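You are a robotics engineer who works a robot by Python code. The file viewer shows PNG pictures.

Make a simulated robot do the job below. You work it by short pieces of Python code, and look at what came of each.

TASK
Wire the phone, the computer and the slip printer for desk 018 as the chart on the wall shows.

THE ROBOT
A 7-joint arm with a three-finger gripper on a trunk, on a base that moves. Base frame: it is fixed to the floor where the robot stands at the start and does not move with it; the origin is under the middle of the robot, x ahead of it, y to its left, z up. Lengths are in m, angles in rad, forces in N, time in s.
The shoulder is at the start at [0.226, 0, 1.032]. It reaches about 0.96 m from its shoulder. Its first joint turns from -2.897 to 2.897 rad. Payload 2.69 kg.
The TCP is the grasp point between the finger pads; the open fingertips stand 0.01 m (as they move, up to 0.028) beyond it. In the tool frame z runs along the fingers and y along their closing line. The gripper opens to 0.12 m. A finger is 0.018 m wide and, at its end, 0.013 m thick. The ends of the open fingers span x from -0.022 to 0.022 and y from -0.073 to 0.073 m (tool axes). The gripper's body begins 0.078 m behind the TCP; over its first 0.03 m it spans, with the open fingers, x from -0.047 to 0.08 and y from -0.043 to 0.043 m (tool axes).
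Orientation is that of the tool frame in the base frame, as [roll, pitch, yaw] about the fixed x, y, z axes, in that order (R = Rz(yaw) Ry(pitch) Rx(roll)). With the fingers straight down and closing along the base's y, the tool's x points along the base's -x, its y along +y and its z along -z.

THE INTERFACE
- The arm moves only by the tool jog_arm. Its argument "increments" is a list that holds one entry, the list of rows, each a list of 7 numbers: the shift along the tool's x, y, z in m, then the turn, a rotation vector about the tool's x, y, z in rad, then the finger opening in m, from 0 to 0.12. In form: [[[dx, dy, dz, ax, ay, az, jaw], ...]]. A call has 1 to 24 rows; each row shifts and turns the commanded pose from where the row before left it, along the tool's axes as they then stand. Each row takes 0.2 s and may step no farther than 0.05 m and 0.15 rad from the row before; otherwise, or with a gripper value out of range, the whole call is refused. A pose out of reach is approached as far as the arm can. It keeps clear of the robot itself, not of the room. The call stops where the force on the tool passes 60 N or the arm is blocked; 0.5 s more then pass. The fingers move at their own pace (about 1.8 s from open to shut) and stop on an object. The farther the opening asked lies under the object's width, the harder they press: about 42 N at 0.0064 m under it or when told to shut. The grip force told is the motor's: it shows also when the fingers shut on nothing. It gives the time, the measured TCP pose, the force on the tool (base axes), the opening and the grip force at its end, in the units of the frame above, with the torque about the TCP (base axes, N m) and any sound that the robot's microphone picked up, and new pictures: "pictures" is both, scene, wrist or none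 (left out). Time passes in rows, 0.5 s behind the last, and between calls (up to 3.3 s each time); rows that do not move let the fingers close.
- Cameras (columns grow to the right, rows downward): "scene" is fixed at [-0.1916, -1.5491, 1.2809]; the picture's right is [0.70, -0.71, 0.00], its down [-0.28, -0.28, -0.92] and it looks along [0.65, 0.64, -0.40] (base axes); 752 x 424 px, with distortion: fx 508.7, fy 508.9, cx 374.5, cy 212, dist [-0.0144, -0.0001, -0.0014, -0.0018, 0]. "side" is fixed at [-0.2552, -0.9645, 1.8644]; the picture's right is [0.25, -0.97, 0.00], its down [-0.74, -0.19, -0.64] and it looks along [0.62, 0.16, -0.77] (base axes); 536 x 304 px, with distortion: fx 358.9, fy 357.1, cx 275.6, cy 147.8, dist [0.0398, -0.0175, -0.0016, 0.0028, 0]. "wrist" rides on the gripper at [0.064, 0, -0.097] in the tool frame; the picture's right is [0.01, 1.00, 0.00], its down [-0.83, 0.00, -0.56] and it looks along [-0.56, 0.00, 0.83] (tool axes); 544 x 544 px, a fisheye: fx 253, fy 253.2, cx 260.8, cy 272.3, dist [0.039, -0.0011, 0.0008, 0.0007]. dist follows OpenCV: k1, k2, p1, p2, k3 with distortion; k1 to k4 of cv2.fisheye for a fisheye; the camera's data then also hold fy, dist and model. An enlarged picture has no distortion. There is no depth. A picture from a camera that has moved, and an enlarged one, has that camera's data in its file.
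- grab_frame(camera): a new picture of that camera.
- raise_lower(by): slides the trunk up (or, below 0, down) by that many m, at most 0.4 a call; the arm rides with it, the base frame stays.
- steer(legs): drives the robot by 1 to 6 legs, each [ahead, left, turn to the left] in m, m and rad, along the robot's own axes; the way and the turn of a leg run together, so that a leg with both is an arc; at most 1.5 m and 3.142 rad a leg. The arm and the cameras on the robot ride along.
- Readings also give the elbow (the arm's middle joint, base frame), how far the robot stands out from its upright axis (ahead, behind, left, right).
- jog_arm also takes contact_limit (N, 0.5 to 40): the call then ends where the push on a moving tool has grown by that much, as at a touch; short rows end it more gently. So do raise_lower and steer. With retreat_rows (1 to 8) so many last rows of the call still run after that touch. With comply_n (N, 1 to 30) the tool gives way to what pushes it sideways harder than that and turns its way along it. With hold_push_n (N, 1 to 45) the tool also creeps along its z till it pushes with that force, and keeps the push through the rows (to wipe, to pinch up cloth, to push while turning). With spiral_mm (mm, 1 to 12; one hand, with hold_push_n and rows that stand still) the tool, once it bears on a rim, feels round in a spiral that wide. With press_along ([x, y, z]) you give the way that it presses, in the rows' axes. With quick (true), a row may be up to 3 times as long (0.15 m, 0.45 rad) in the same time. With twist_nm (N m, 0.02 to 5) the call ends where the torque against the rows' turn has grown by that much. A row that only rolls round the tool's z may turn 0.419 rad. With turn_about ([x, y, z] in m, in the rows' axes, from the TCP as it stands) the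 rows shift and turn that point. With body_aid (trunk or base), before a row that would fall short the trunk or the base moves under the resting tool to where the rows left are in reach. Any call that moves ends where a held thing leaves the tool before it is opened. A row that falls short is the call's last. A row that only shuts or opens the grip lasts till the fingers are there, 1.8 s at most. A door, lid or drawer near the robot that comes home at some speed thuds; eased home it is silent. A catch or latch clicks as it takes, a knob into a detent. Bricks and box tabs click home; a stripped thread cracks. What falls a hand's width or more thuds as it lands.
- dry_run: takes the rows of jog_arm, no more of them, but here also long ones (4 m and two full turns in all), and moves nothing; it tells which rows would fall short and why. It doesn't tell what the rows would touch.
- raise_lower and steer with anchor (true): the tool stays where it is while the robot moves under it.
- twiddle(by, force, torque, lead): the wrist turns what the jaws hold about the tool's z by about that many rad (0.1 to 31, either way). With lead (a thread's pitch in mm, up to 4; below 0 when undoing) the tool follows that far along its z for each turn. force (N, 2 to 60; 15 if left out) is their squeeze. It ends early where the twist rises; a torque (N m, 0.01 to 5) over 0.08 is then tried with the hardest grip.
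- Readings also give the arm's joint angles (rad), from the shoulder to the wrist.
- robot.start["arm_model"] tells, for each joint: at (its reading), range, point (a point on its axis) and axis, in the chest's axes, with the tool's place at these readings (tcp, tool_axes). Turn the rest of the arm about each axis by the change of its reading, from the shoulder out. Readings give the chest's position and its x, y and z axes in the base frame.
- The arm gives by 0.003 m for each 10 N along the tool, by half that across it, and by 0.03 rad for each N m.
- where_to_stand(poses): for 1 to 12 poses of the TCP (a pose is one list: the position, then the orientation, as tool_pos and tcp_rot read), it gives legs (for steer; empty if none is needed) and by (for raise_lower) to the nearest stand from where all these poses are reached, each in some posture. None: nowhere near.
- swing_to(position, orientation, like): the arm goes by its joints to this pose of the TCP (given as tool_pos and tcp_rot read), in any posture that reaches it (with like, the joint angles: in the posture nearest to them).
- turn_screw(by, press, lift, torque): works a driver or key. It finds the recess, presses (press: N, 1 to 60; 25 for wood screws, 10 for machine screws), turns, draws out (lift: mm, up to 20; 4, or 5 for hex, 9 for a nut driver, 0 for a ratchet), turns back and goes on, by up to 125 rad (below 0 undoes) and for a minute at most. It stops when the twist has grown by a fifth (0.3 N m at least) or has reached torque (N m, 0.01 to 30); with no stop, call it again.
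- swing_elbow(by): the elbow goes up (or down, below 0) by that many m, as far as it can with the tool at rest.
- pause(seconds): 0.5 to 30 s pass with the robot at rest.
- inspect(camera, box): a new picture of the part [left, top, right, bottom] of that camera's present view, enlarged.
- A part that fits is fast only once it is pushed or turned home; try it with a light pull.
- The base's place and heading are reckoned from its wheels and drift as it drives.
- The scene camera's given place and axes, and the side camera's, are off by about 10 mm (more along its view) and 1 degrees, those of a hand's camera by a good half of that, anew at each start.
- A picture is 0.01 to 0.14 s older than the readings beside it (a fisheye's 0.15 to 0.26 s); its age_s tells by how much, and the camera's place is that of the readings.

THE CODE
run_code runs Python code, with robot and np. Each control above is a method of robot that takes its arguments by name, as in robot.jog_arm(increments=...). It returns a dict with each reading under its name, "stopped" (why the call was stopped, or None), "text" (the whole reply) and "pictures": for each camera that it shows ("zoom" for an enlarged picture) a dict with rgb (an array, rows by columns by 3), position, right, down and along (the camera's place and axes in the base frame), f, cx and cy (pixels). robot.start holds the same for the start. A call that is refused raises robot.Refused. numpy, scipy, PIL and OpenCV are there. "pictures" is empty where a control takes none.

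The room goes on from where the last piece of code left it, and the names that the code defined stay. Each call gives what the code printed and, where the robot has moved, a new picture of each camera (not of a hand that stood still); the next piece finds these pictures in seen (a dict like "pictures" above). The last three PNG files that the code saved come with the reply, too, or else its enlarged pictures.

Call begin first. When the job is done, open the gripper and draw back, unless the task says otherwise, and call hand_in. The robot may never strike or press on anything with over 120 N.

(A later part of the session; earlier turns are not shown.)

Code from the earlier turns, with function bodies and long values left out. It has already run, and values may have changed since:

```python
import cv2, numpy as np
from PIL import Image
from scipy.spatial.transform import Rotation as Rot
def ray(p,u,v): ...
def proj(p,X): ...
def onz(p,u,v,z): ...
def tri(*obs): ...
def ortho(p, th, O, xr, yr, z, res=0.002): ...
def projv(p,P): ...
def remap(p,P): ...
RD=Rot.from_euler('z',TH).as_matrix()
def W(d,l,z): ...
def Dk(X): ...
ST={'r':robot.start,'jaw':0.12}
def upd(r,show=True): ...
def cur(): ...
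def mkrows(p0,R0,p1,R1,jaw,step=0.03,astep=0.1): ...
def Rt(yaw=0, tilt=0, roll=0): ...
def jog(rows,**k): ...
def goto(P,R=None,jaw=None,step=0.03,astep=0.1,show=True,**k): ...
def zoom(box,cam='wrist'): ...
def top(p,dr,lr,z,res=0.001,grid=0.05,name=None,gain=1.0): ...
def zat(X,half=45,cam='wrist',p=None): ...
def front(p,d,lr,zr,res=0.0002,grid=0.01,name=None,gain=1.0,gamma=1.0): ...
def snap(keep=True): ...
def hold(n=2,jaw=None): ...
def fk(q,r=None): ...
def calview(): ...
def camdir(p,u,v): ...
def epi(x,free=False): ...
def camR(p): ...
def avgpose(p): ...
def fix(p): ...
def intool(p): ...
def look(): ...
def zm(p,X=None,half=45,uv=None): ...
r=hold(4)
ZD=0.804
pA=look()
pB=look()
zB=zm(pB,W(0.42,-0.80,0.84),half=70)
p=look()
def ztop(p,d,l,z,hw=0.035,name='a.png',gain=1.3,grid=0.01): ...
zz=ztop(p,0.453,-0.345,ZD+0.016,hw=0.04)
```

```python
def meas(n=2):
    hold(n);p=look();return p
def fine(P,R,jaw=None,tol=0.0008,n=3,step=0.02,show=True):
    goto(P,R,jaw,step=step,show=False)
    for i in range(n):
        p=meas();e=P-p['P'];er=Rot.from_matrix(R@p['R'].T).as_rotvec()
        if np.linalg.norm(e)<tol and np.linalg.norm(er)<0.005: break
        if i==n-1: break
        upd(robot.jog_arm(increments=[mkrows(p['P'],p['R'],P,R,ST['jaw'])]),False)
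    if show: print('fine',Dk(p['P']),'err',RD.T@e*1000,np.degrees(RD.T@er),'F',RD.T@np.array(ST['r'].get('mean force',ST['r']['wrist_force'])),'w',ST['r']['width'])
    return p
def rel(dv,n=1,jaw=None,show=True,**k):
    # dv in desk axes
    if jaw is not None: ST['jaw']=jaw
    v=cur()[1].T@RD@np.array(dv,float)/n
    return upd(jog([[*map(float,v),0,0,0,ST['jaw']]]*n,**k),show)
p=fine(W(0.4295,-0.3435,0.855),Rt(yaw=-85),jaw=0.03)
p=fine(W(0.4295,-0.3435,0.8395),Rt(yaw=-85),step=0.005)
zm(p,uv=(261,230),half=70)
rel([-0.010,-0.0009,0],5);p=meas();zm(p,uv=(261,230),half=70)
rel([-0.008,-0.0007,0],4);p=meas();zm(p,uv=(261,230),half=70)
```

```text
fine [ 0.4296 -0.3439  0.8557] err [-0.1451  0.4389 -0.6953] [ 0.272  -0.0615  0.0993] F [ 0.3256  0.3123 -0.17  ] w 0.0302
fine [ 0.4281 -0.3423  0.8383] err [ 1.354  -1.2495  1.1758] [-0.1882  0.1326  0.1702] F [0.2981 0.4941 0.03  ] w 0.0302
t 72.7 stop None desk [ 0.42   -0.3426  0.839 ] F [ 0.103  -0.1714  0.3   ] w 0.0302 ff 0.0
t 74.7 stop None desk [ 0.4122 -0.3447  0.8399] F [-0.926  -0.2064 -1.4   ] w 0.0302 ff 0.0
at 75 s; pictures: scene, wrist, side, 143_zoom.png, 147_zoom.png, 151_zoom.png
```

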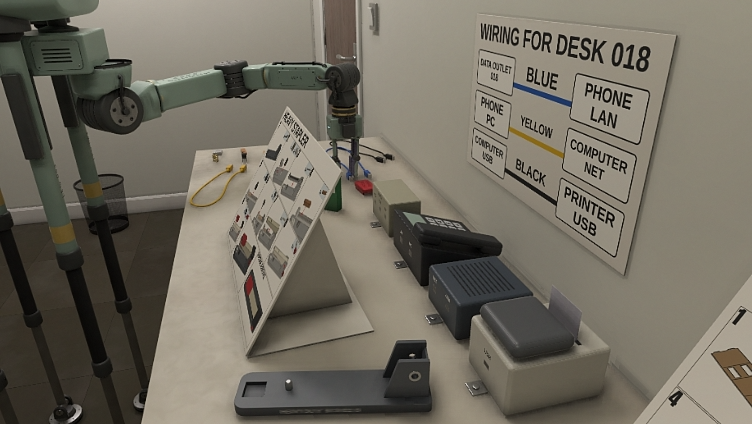

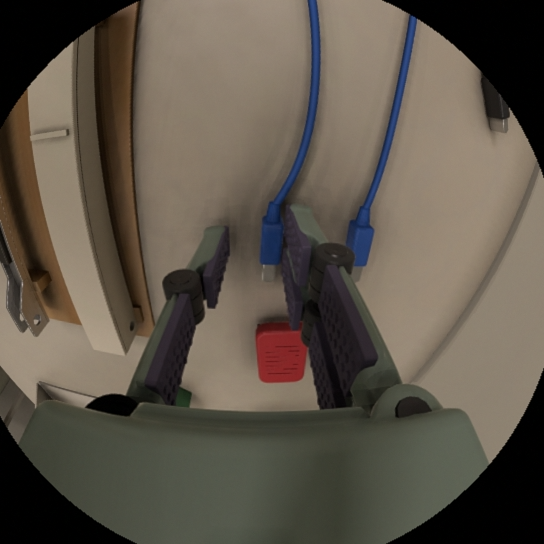

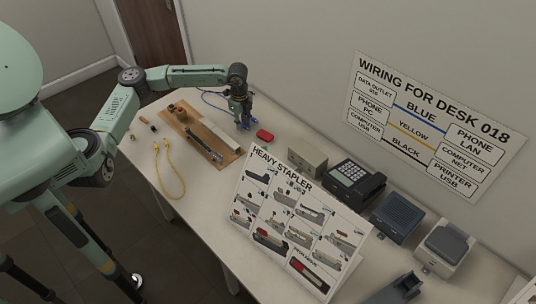

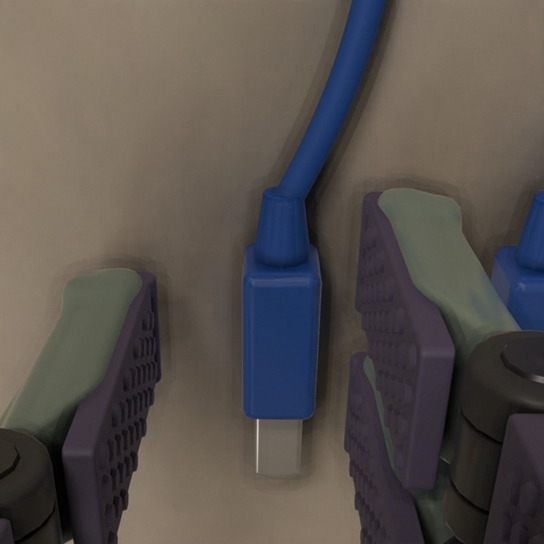

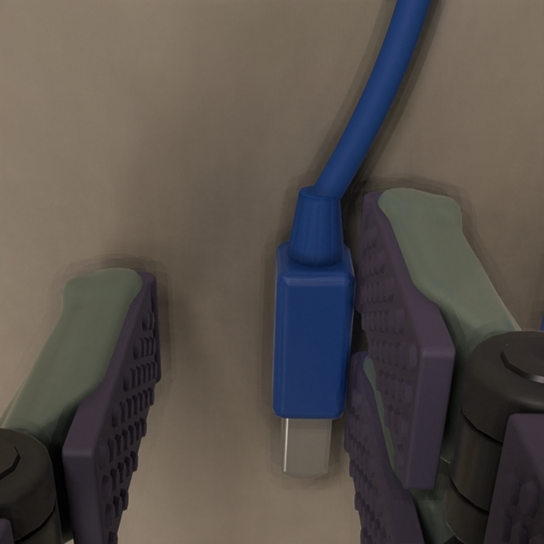

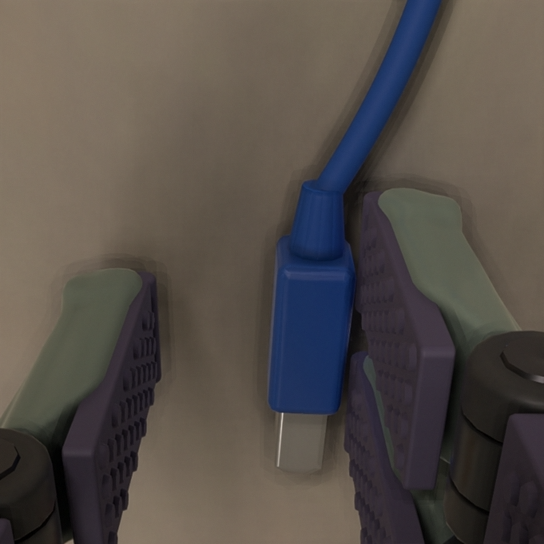

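```python
def path(dvs,jaw=None,show=True,**k):
    if jaw is not None: ST['jaw']=jaw
    R=cur()[1]
    return upd(jog([[*map(float,R.T@RD@np.array(dv,float)),0,0,0,ST['jaw']] for dv in dvs],**k),show)
rel([0,0,-0.002],2)
a=np.radians(np.linspace(140,110,6));arc=np.stack([-0.0153*np.cos(a),0*a,0.0153*np.sin(a)],1)
path(np.diff(arc,axis=0));p=meas();zm(p,uv=(261,230),half=70)
a=np.radians(np.linspace(110,70,6));arc=np.stack([-0.0153*np.cos(a),0*a,0.0153*np.sin(a)],1)
path(np.diff(arc,axis=0));p=meas();zm(p,uv=(261,230),half=70)
```

```text
t 75.9 stop None desk [ 0.4113 -0.3459  0.8385] F [-0.0684 -0.2744 -0.1   ] w 0.0302 ff 0.1
t 77.3 stop None desk [ 0.4058 -0.3434  0.8441] F [ 0.618  -1.0286  2.3   ] w 0.0302 ff 0.4
t 79.2 stop None desk [ 0.3942 -0.3431  0.8435] F [ 0.5665 -0.9429  2.7   ] w 0.0302 ff 0.4
at 80 s; pictures: scene, wrist, side, 157_zoom.png, 161_zoom.png
```

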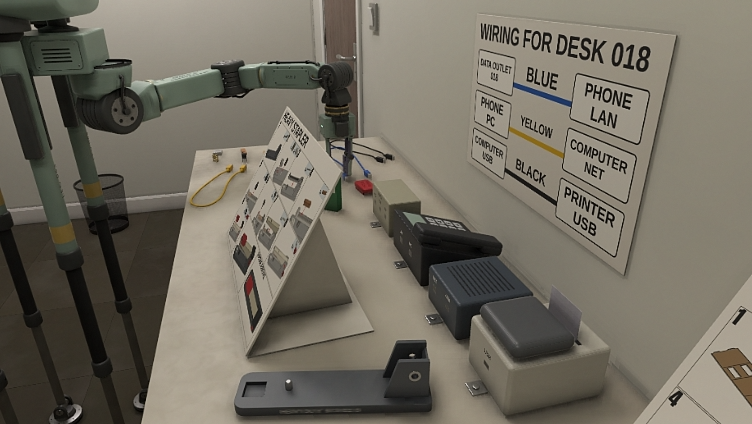

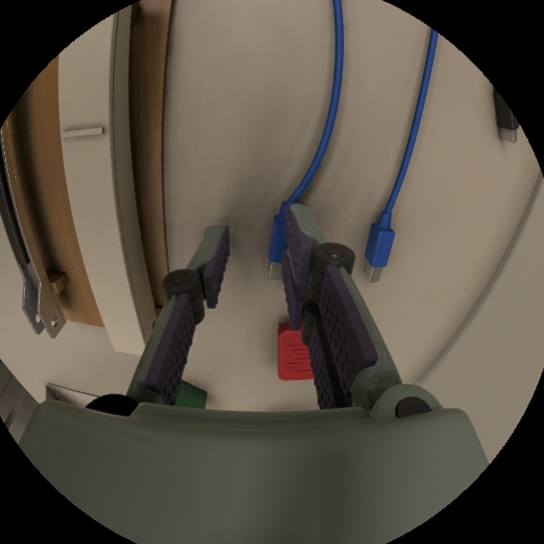

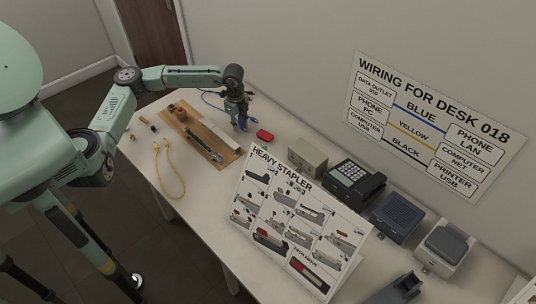

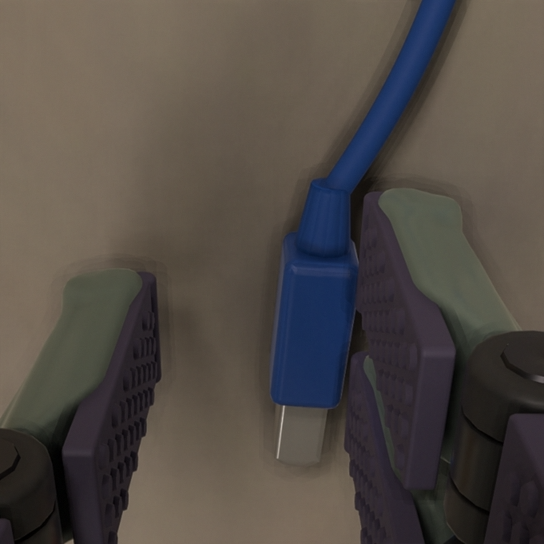

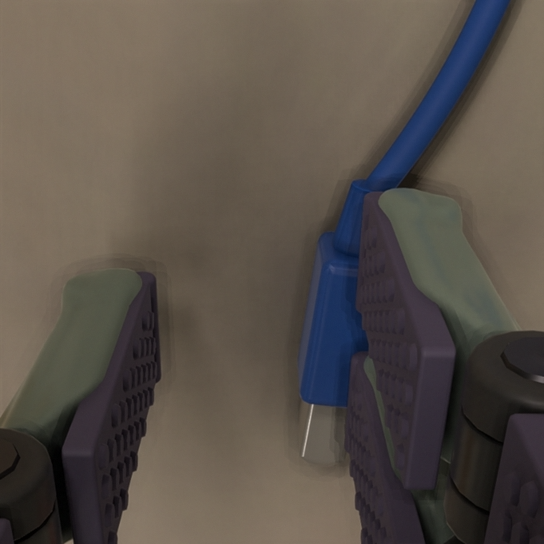

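```python
rel([0,0,0.02],4)
p=fine(W(0.4735,-0.3405,0.865),Rt(yaw=-85),jaw=0.03)
zz=ztop(p,0.46,-0.345,ZD+0.016,hw=0.03)
p=fine(W(0.4735,-0.3405,0.8345),Rt(yaw=-85),step=0.008)
Image.fromarray(zm(p,uv=(261,230),half=70)['rgb']).save('b.png')
hold(1,0.009);hold(4);upd(ST['r']);p=look()
Image.fromarray(zm(p,uv=(261,230),half=70)['rgb']).save('c.png')
```

```text
t 81.0 stop None desk [ 0.3944 -0.344   0.8621] F [ 0.0853  0.6346 -0.6   ] w 0.0302 ff 0.1
fine [ 0.4734 -0.3405  0.8651] err [ 0.1358  0.0388 -0.1389] [-0.2117 -0.1069  0.1341] F [-0.4648  0.0357 -0.03  ] w 0.0302
fine [ 0.4724 -0.3411  0.835 ] err [ 1.0642  0.5848 -0.547 ] [-0.2246 -0.0598  0.0966] F [-0.3789 -0.146   0.07  ] w 0.0302
t 88.5 stop None desk [ 0.4732 -0.3408  0.8364] F [-0.2395 -0.9605  0.4   ] w 0.0123 ff 16.9
at 89 s; pictures: scene, wrist, side, a.png, b.png, c.png
```

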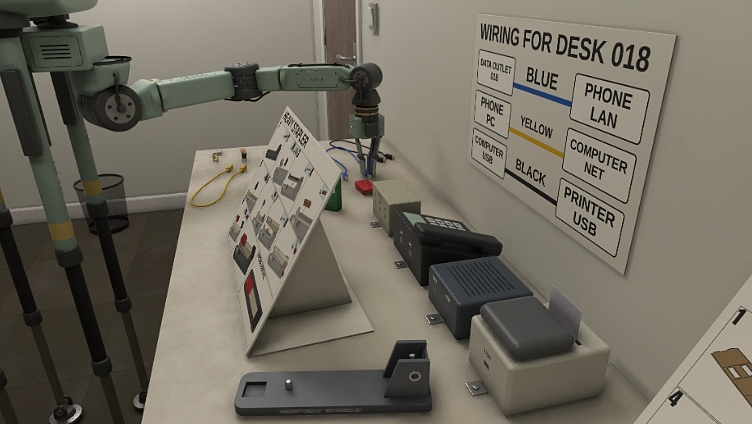

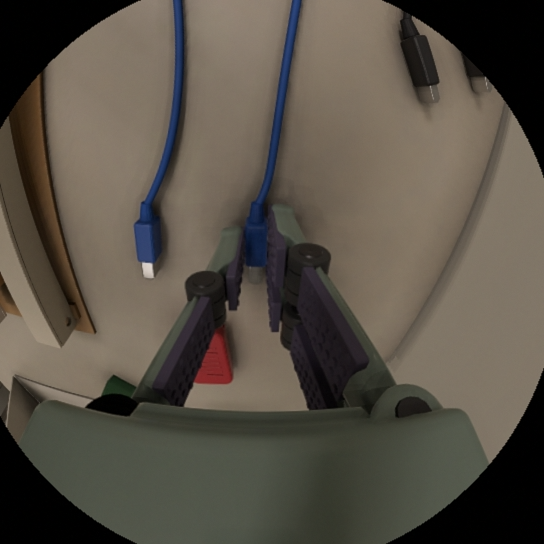

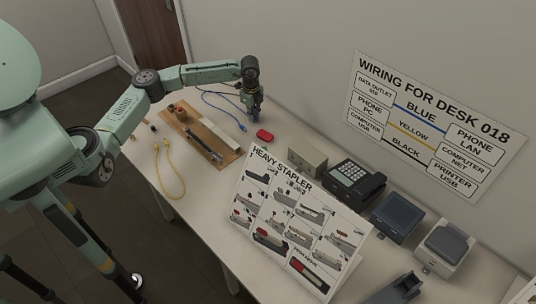

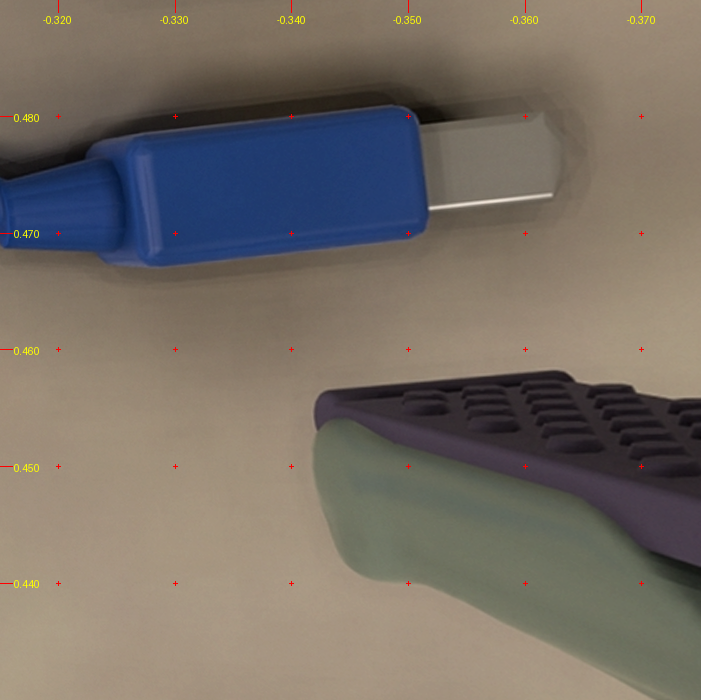

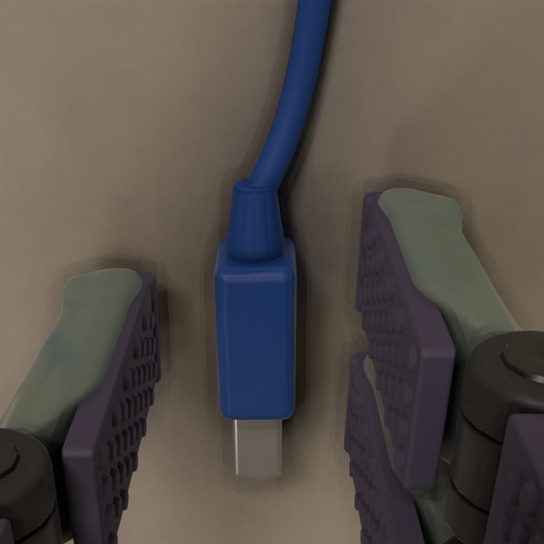

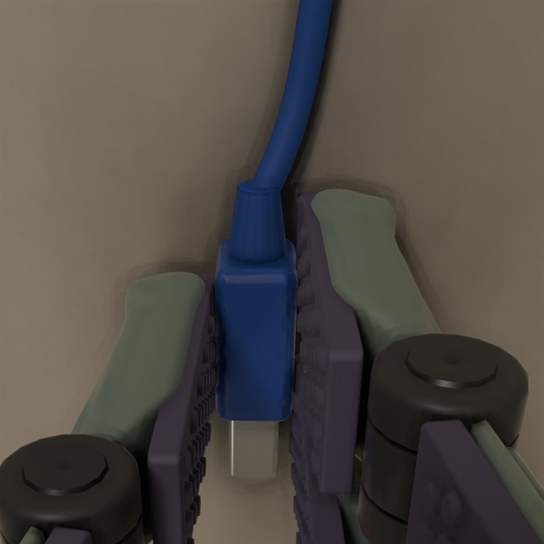

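```python
def about(c_tool,Pc,R,seg=6,**k):
    # move so that the tool point c_tool goes straight to Pc while the tool turns to R
    p0,R0=cur();c0=p0+R0@c_tool;rv=Rot.from_matrix(R0.T@R).as_rotvec()
    step=k.pop('step',0.02);astep=k.pop('astep',0.08);show=k.pop('show',True)
    n=int(max(1,np.ceil(np.linalg.norm(Pc-c0)/step),np.ceil(np.linalg.norm(rv)/astep)));rows=[];pp,Rp=p0,R0
    for i in range(1,n+1):
        Ri=R0@Rot.from_rotvec(rv*i/n).as_matrix();pi=c0+(Pc-c0)*i/n-Ri@c_tool
        rows+=mkrows(pp,Rp,pi,Ri,ST['jaw'],0.05,0.15);pp,Rp=pi,Ri
    r=upd(jog(rows,**k),show)
    if show: print('   elbow',Dk(r['elbow']),'wrist',Dk(fk(r['joint angles'])[0][5]),'q',r['joint angles'])
    return r
CP=np.array([0,0,0.023])
rel([0,0,0.03],5)
about(CP,W(0.515,-0.34,0.85),Rt(yaw=-88,roll=30))
about(CP,W(0.525,-0.34,0.85),Rt(yaw=-90,roll=60))
p=meas()
zat(W(0.48,-0.3,0.85),40,'side');zat(W(0.48,-0.3,0.87),40,'scene')
```

```text
t 90.1 stop None desk [ 0.4749 -0.3403  0.8658] F [-0.309   0.5143  0.2   ] w 0.0092 ff 0.1
t 90.8 stop stopped in row 2: the held thing left the tool; the commanded pose is now the measured one desk [ 0.475  -0.3403  0.8654] F [0.1541 0.3259 0.4   ] w 0.0092 ff 0.0
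   elbow [ 0.1712 -0.1434  1.0609] wrist [ 0.4752 -0.341   1.1014] q [-0.611, 1.627, 1.478, 1.26, -1.597, -1.679, 0.815]
t 94.6 stop None desk [ 0.5037 -0.3399  0.8625] F [ 0.8233 -0.2053  0.4   ] w 0.0092 ff 0.0
   elbow [ 0.0921 -0.0461  0.9973] wrist [ 0.301  -0.3389  0.9786] q [-0.972, 1.485, 1.648, 1.997, -0.463, -1.105, 0.246]
at 96 s; pictures: scene, wrist, side, 189_zoom.png, 191_zoom.png
```

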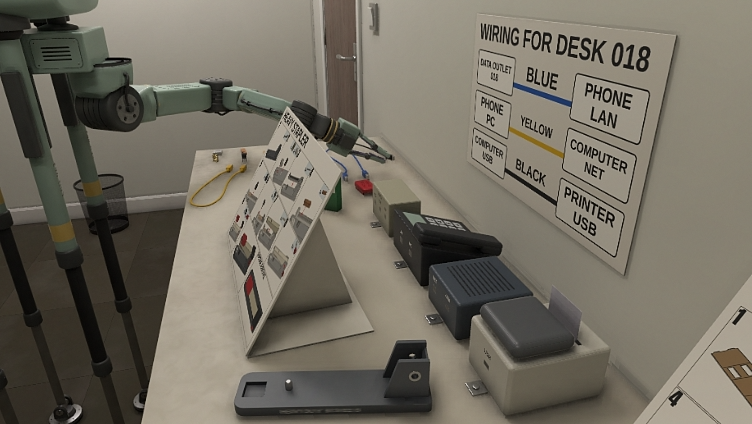

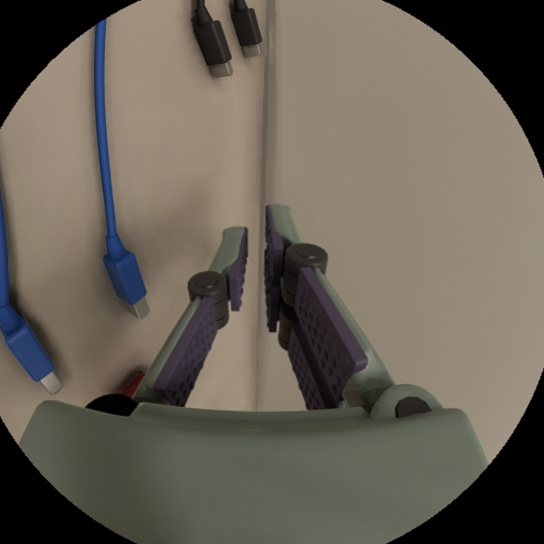

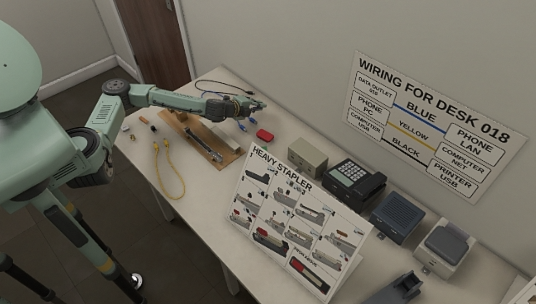

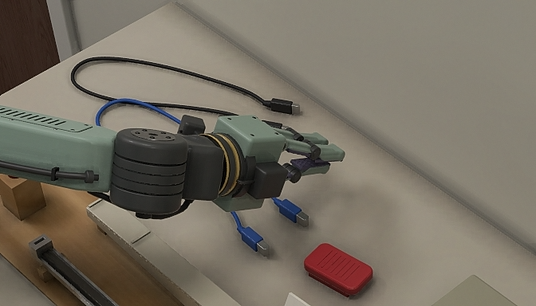

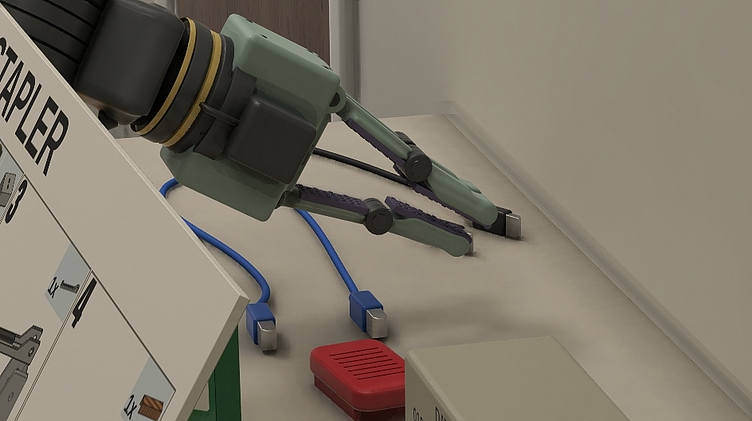

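```python
ST['jaw']=0.03
about(CP,W(0.50,-0.34,0.86),Rt(yaw=-88,roll=30),show=False)
about(CP,W(0.4735,-0.34,0.86),Rt(yaw=-85,roll=0))
p=fine(W(0.4735,-0.3405,0.875),Rt(yaw=-85),jaw=0.04)
zz=ztop(p,0.474,-0.345,ZD+0.016,hw=0.025)
```

```text
t 99.7 stop None desk [ 0.4756 -0.34    0.8849] F [0.4455 0.6177 0.    ] w 0.0305 ff 0.0
   elbow [ 0.1749 -0.1513  1.0719] wrist [ 0.4759 -0.3407  1.1204] q [-0.6, 1.689, 1.471, 1.229, -1.648, -1.703, 0.824]
fine [ 0.4729 -0.3405  0.8752] err [ 0.5976  0.0391 -0.2468] [-0.1596  0.0352 -0.0948] F [ 0.0943 -0.0017 -0.23  ] w 0.0406
at 102 s; pictures: scene, wrist, side, a.png
```

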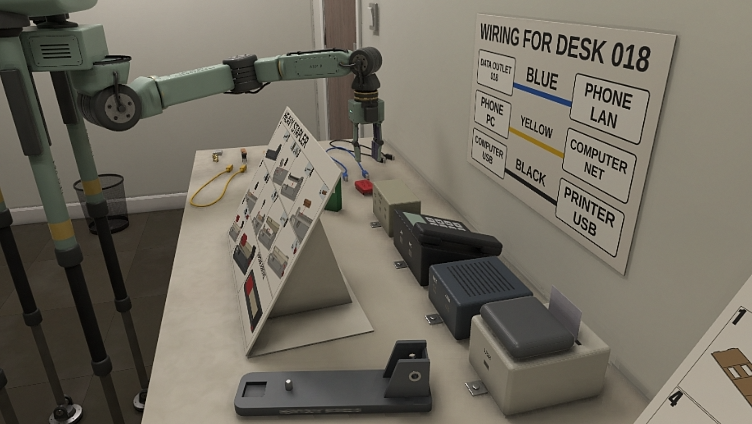

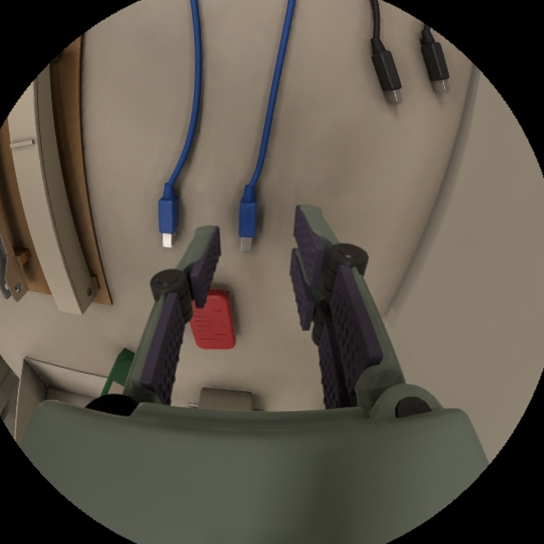

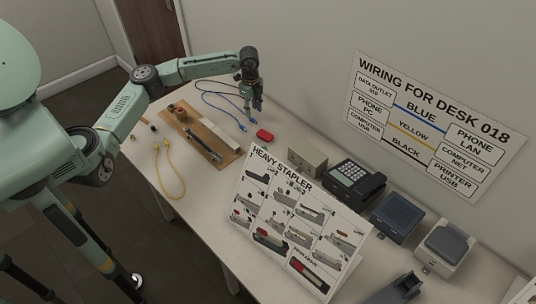

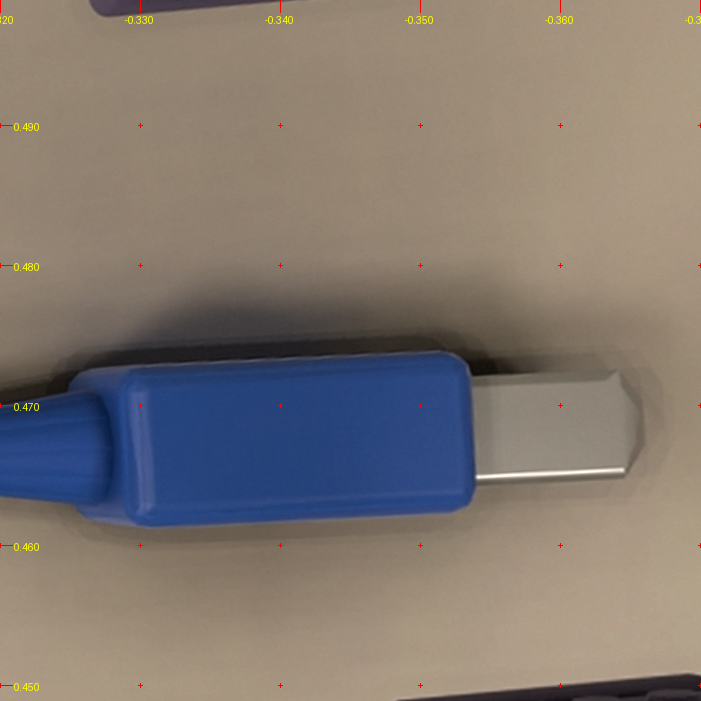

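```python
p=fine(W(0.4675,-0.3415,0.84),Rt(yaw=-87.5),jaw=0.026,step=0.01)
r=rel([0,0,-0.024],16,contact_limit=4)
r=hold(4);print(r['text']);p=look();print(Dk(p['P']))
Image.fromarray(zm(p,uv=(261,230),half=70)['rgb']).save('a.png')
s=zat(W(0.47,-0.34,0.83),30,'side');Image.fromarray(s['rgb']).save('b.png')
s=zat(W(0.455,-0.34,0.845),35,'scene');Image.fromarray(s['rgb']).save('c.png')
```

```text
fine [ 0.4682 -0.3417  0.8402] err [-0.6823  0.1584 -0.1925] [ 0.0315 -0.3651 -0.2001] F [0.1114 0.067  0.14  ] w 0.0264
t 108.3 stop stopped in row 12: the force on the tool changed by as much as was asked; the commanded pose now lies on the row's line, as far along as the tool got desk [ 0.4683 -0.3415  0.8283] F [-0.2406  0.7887  0.6   ] w 0.0264 ff 0.2
t: 109.9
tool_pos: [0.7285, -0.611, 0.8283]
tcp_rot: [-3.135, 0.0, 1.077]
wrist_force: [-0.1, -0.2, 1.0]
mean force: [0.13, -0.04, 0.09]
wrist_torque: [0.02, 0.01, 0.0]
width: 0.0264
finger_force: 0.0
joint angles: [-0.63, 1.585, 1.517, 1.3, -1.574, -1.63, 0.836]
elbow: [0.5755, -0.2853, 1.044]
joints allow a turn about the tool's z of: [2.094, -3.84]
trunk travel left (down, up): [-0.614, -0.001]
robot x, y, heading: [0.0212, -0.1557, -0.564]
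stands out: [0.892, 0.306, 0.306, 0.306]
chest position: [0.1305, -0.2215, 1.0371]
chest axes: [[0.8479, -0.5302, 0.0], [0.5302, 0.8479, 0.0], [0.0, 0.0, 1.0]]
[ 0.4674 -0.3413  0.8281]
at 110 s; pictures: scene, wrist, side, a.png, b.png, c.png
```

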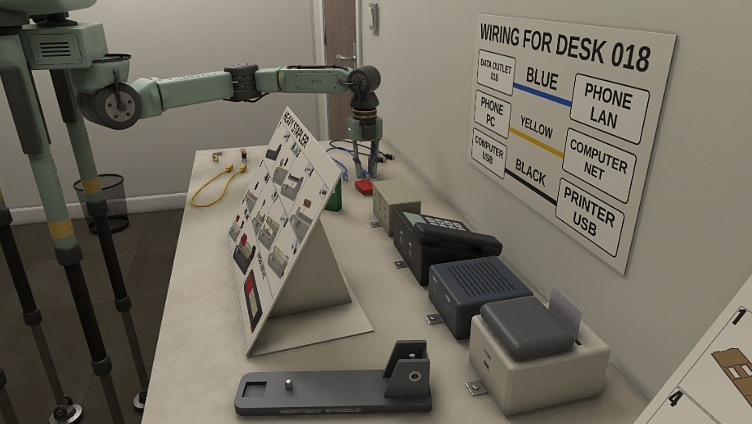

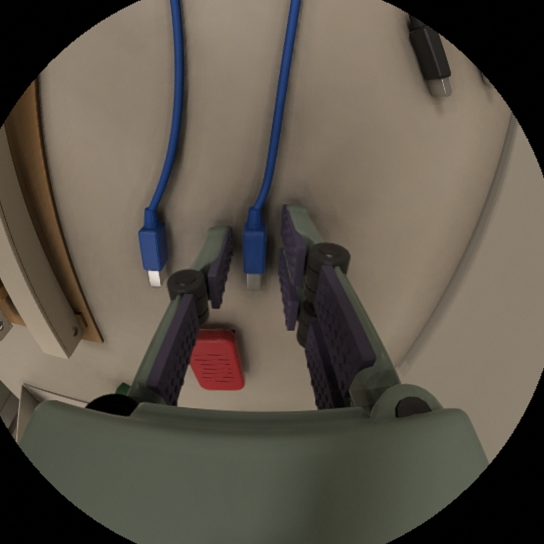

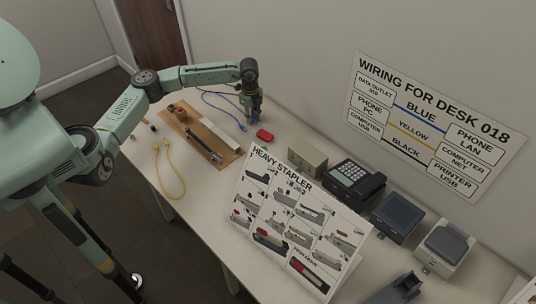

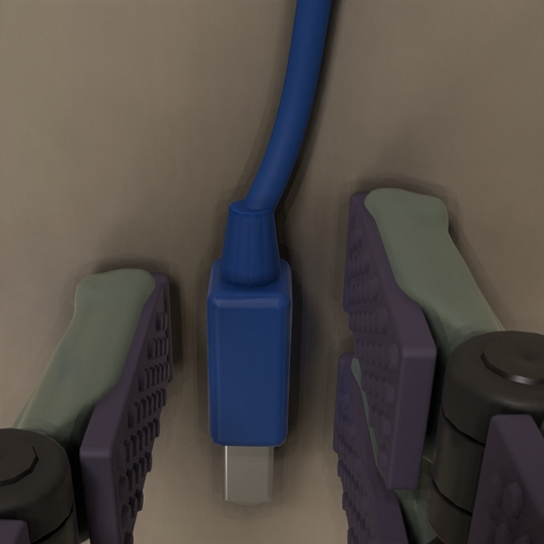

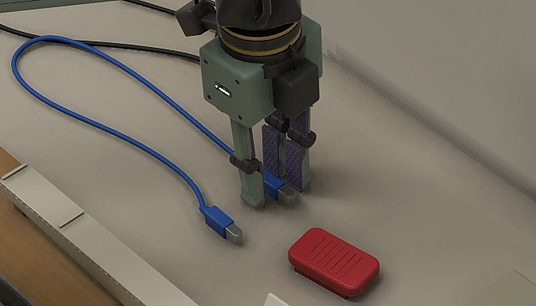

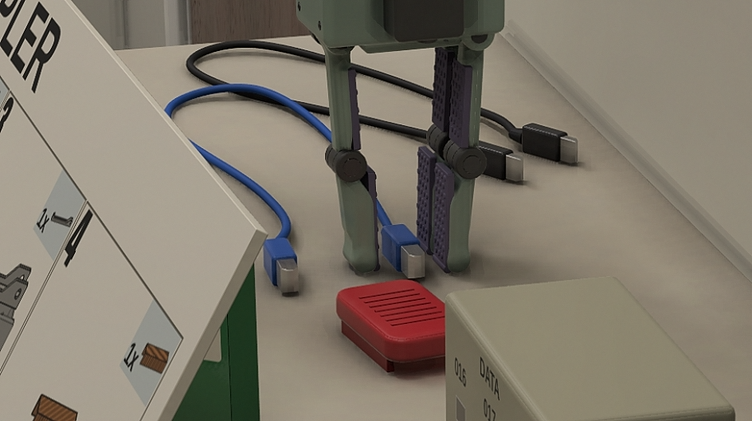

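```python
rel([0,0,0.0008])
hold(1,0.008);hold(4);upd(ST['r']);p=look()
zm(p,uv=(261,230),half=70)
rel([0,0,0.005],3);p=meas();upd(ST['r'])
rel([0,0,0.015],5);p=meas(6);upd(ST['r']);zm(p,uv=(261,230),half=70)
s=zat(W(0.455,-0.34,0.86),35,'scene')
```

```text
t 110.3 stop None desk [ 0.4683 -0.3416  0.8283] F [0.8057 0.6008 0.2   ] w 0.0264 ff 0.0
t 112.2 stop None desk [ 0.4683 -0.3416  0.8282] F [-0.0857 -0.0515  0.9   ] w 0.0125 ff 23.1
t 113.1 stop None desk [ 0.4682 -0.342   0.8333] F [-0.703  -0.1891  0.9   ] w 0.0125 ff 23.3
t 113.6 stop None desk [ 0.4682 -0.342   0.8333] F [-0.2572 -0.1545 -0.8   ] w 0.0125 ff 22.8
t 115.0 stop None desk [ 0.4674 -0.3416  0.8485] F [1.029 0.035 0.4  ] w 0.0125 ff 22.9
t 116.2 stop None desk [ 0.4674 -0.3417  0.8481] F [0.7372 0.3263 0.3   ] w 0.0125 ff 23.3
at 116 s; pictures: scene, wrist, side, 225_zoom.png, 232_zoom.png, 234_zoom.png
```

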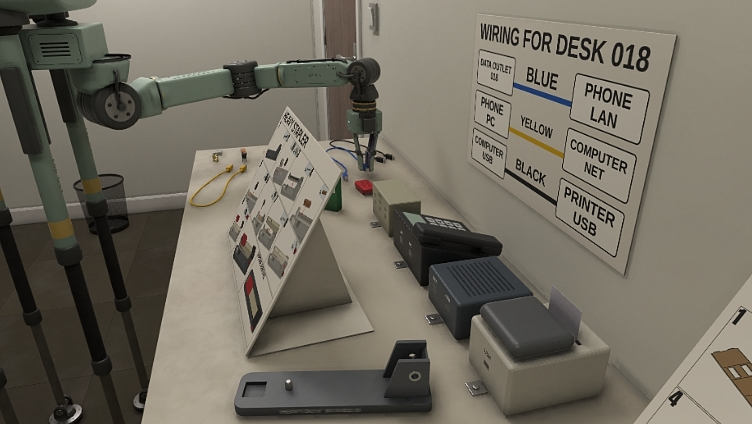

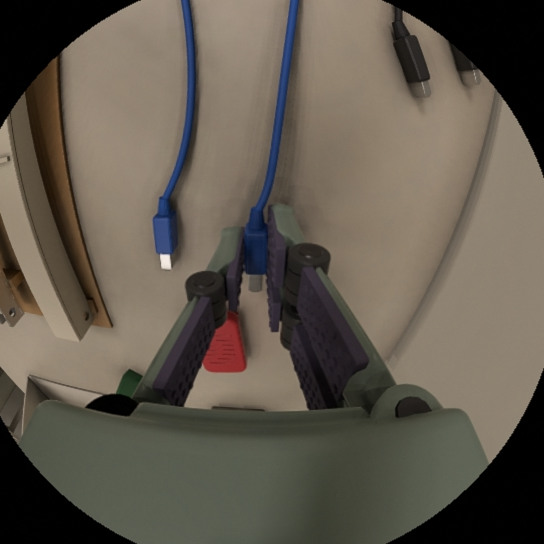

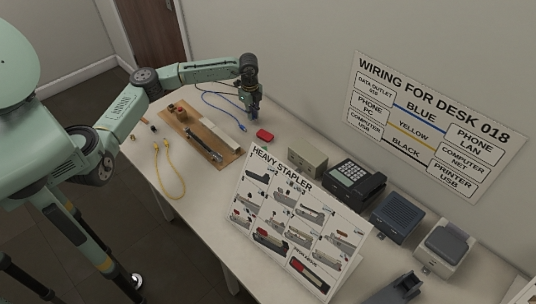

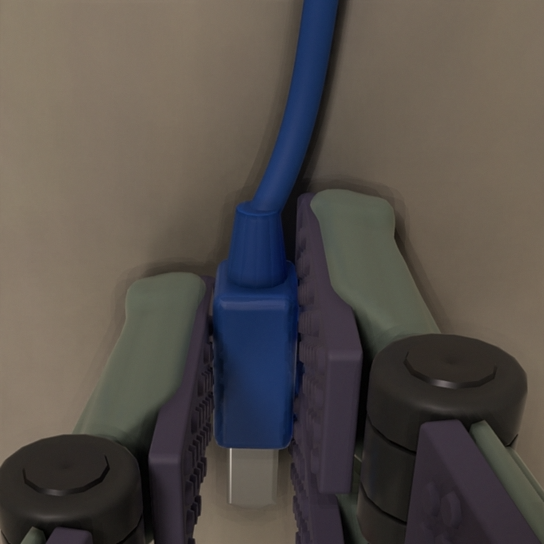

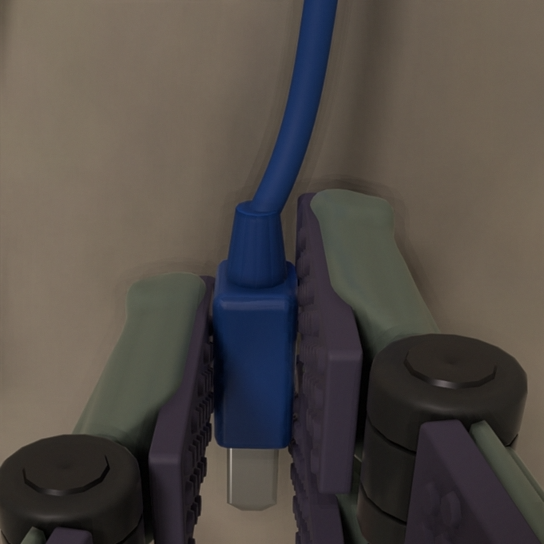

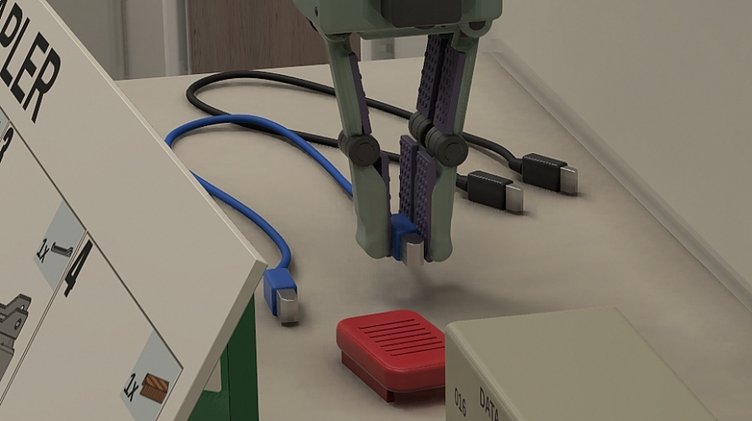

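```python
CP=np.array([0,0,0.018])
r=about(CP,W(0.50,-0.34,0.845),Rt(yaw=-88,roll=20),astep=0.05,step=0.008)
if r['finger_force']>10:
    r=about(CP,W(0.52,-0.34,0.845),Rt(yaw=-90,roll=45),astep=0.05,step=0.008)
if r['finger_force']>10:
    r=about(CP,W(0.525,-0.34,0.845),Rt(yaw=-90,roll=62),astep=0.05,step=0.008)
p=meas();zm(p,uv=(261,230),half=70)
zat(W(0.48,-0.3,0.85),40,'side');zat(W(0.46,-0.3,0.87),45,'scene')
```

```text
t 118.4 stop None desk [ 0.495  -0.3406  0.8634] F [ 0.5139  0.8921 -0.7   ] w 0.0125 ff 22.7
   elbow [ 0.1447 -0.1044  1.0554] wrist [ 0.4138 -0.3431  1.0845] q [-0.754, 1.625, 1.501, 1.56, -1.353, -1.412, 0.696]
t 120.7 stop None desk [ 0.5058 -0.3407  0.8576] F [-0.3425 -0.7891  0.    ] w 0.0122 ff 22.9
   elbow [ 0.1079 -0.0595  1.028 ] wrist [ 0.3397 -0.34    1.0236] q [-0.906, 1.541, 1.588, 1.868, -0.841, -1.159, 0.44]
t 122.2 stop None desk [ 0.5097 -0.3391  0.8538] F [-0.703  -0.1891  0.1   ] w 0.0122 ff 23.0
   elbow [ 0.0897 -0.0482  0.9834] wrist [ 0.3033 -0.339   0.965 ] q [-0.97, 1.442, 1.67, 1.981, -0.38, -1.089, 0.236]
at 123 s; pictures: scene, wrist, side, 241_zoom.png, 243_zoom.png, 245_zoom.png
```

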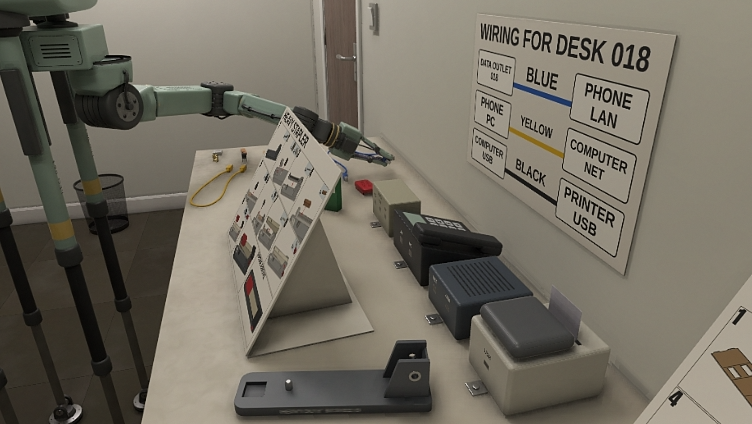

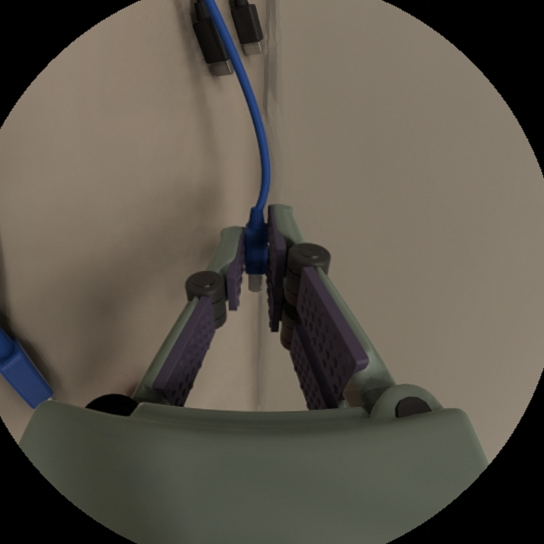

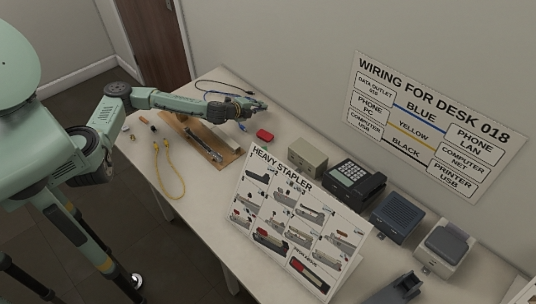

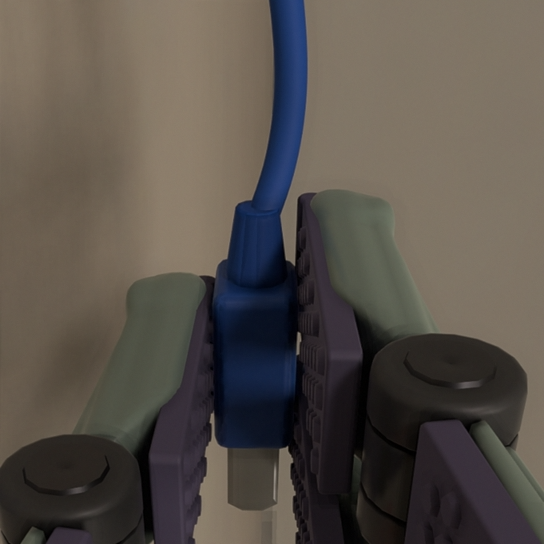

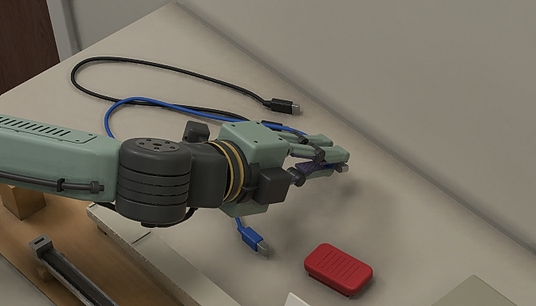

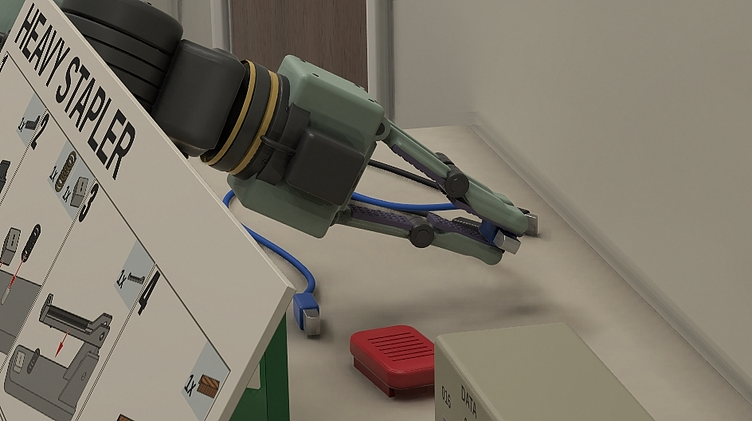

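```python
r=rel([0,0,-0.03],15,contact_limit=3)
rel([0,0,0.001])
ST['jaw']=0.018
upd(robot.jog_arm(increments=[[[0,0.0015,0,0,0,0,0.008],[0,0.0015,0,0,0,0,0.018],[0,0,0,0,0,0,0.018],[0,0,0,0,0,0,0.018]]]))
p=meas();zm(p,uv=(261,230),half=70)
zat(W(0.52,-0.34,0.82),30,'side');zat(W(0.50,-0.34,0.845),36,'scene')
```

```text
t 126.3 stop stopped in row 15: the force on the tool changed by as much as was asked; the commanded pose now lies on the row's line, as far along as the tool got desk [ 0.509  -0.3393  0.8285] F [-0.1714 -0.103   0.3   ] w 0.0122 ff 22.6
t 127.2 stop None desk [ 0.5087 -0.3385  0.8286] F [-0.188  -1.0463  0.4   ] w 0.0122 ff 23.0
t 128.1 stop None desk [ 0.5105 -0.3385  0.8312] F [0.0511 0.4974 0.8   ] w 0.0181 ff 0.1
at 129 s; pictures: scene, wrist, side, 252_zoom.png, 254_zoom.png, 256_zoom.png
```

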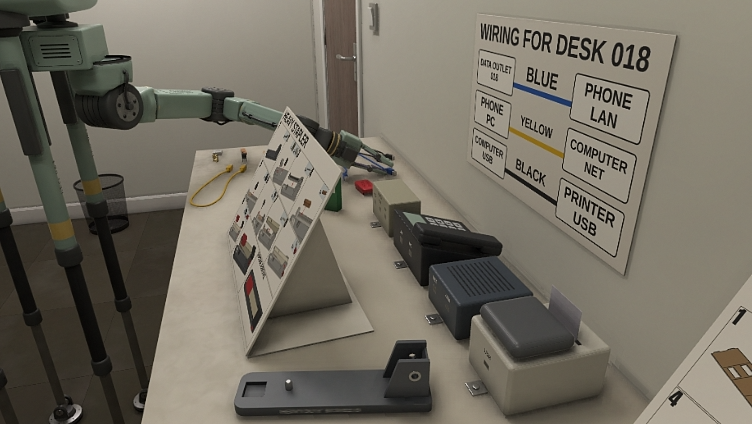

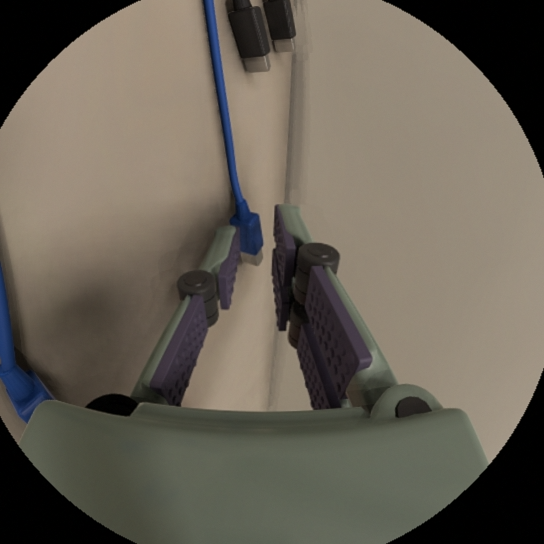

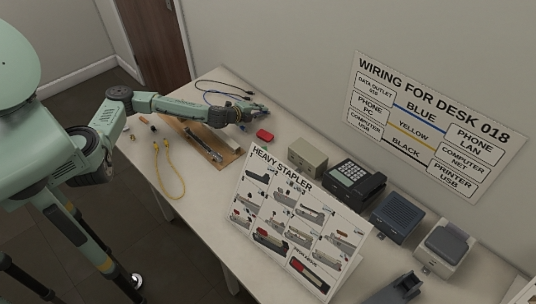

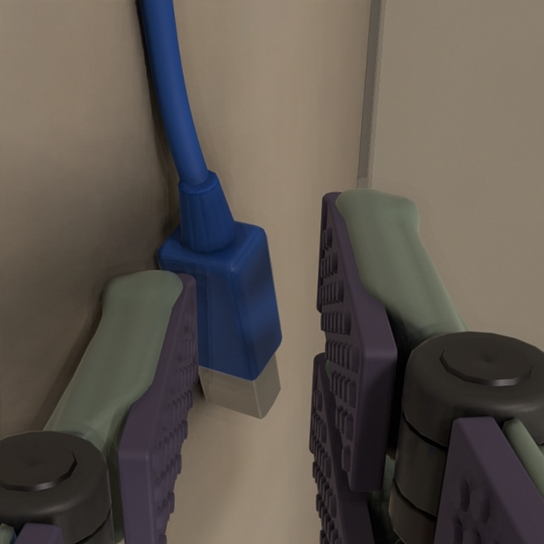

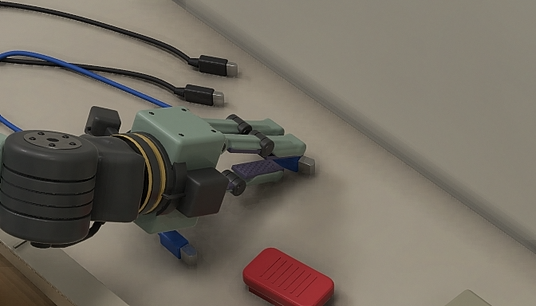

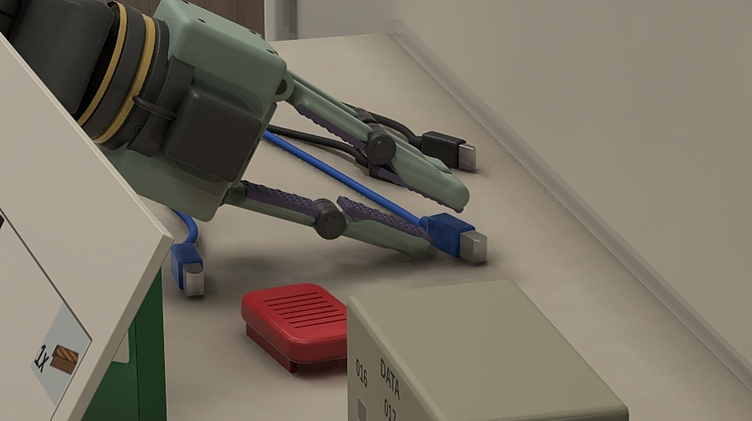

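```python
rel([-0.02,0,0.03],5,jaw=0.03)
about(CP,W(0.50,-0.34,0.88),Rt(yaw=-88,roll=30),show=False)
about(CP,W(0.48,-0.33,0.95),Rt(yaw=-90,roll=0))
hold(1,0.10)
p=meas(4)
top(p,(0.33,0.63),(-0.45,0.05),ZD+0.005,res=0.0005,name='a.png')
zz=ztop(p,0.53,-0.33,ZD+0.016,hw=0.04,name='b.png')
```

```text
t 130.0 stop None desk [ 0.4918 -0.3393  0.8612] F [ 1.1143  0.6695 -0.8   ] w 0.0304 ff 0.0
t 133.7 stop None desk [ 0.4803 -0.3296  0.9691] F [ 0.1365  1.132  -0.8   ] w 0.0304 ff 0.2
   elbow [ 0.1748 -0.1626  1.1091] wrist [ 0.4816 -0.3286  1.2036] q [-0.565, 1.749, 1.37, 1.115, -1.653, -1.829, 0.97]
at 137 s; pictures: scene, wrist, side, a.png, b.png
```

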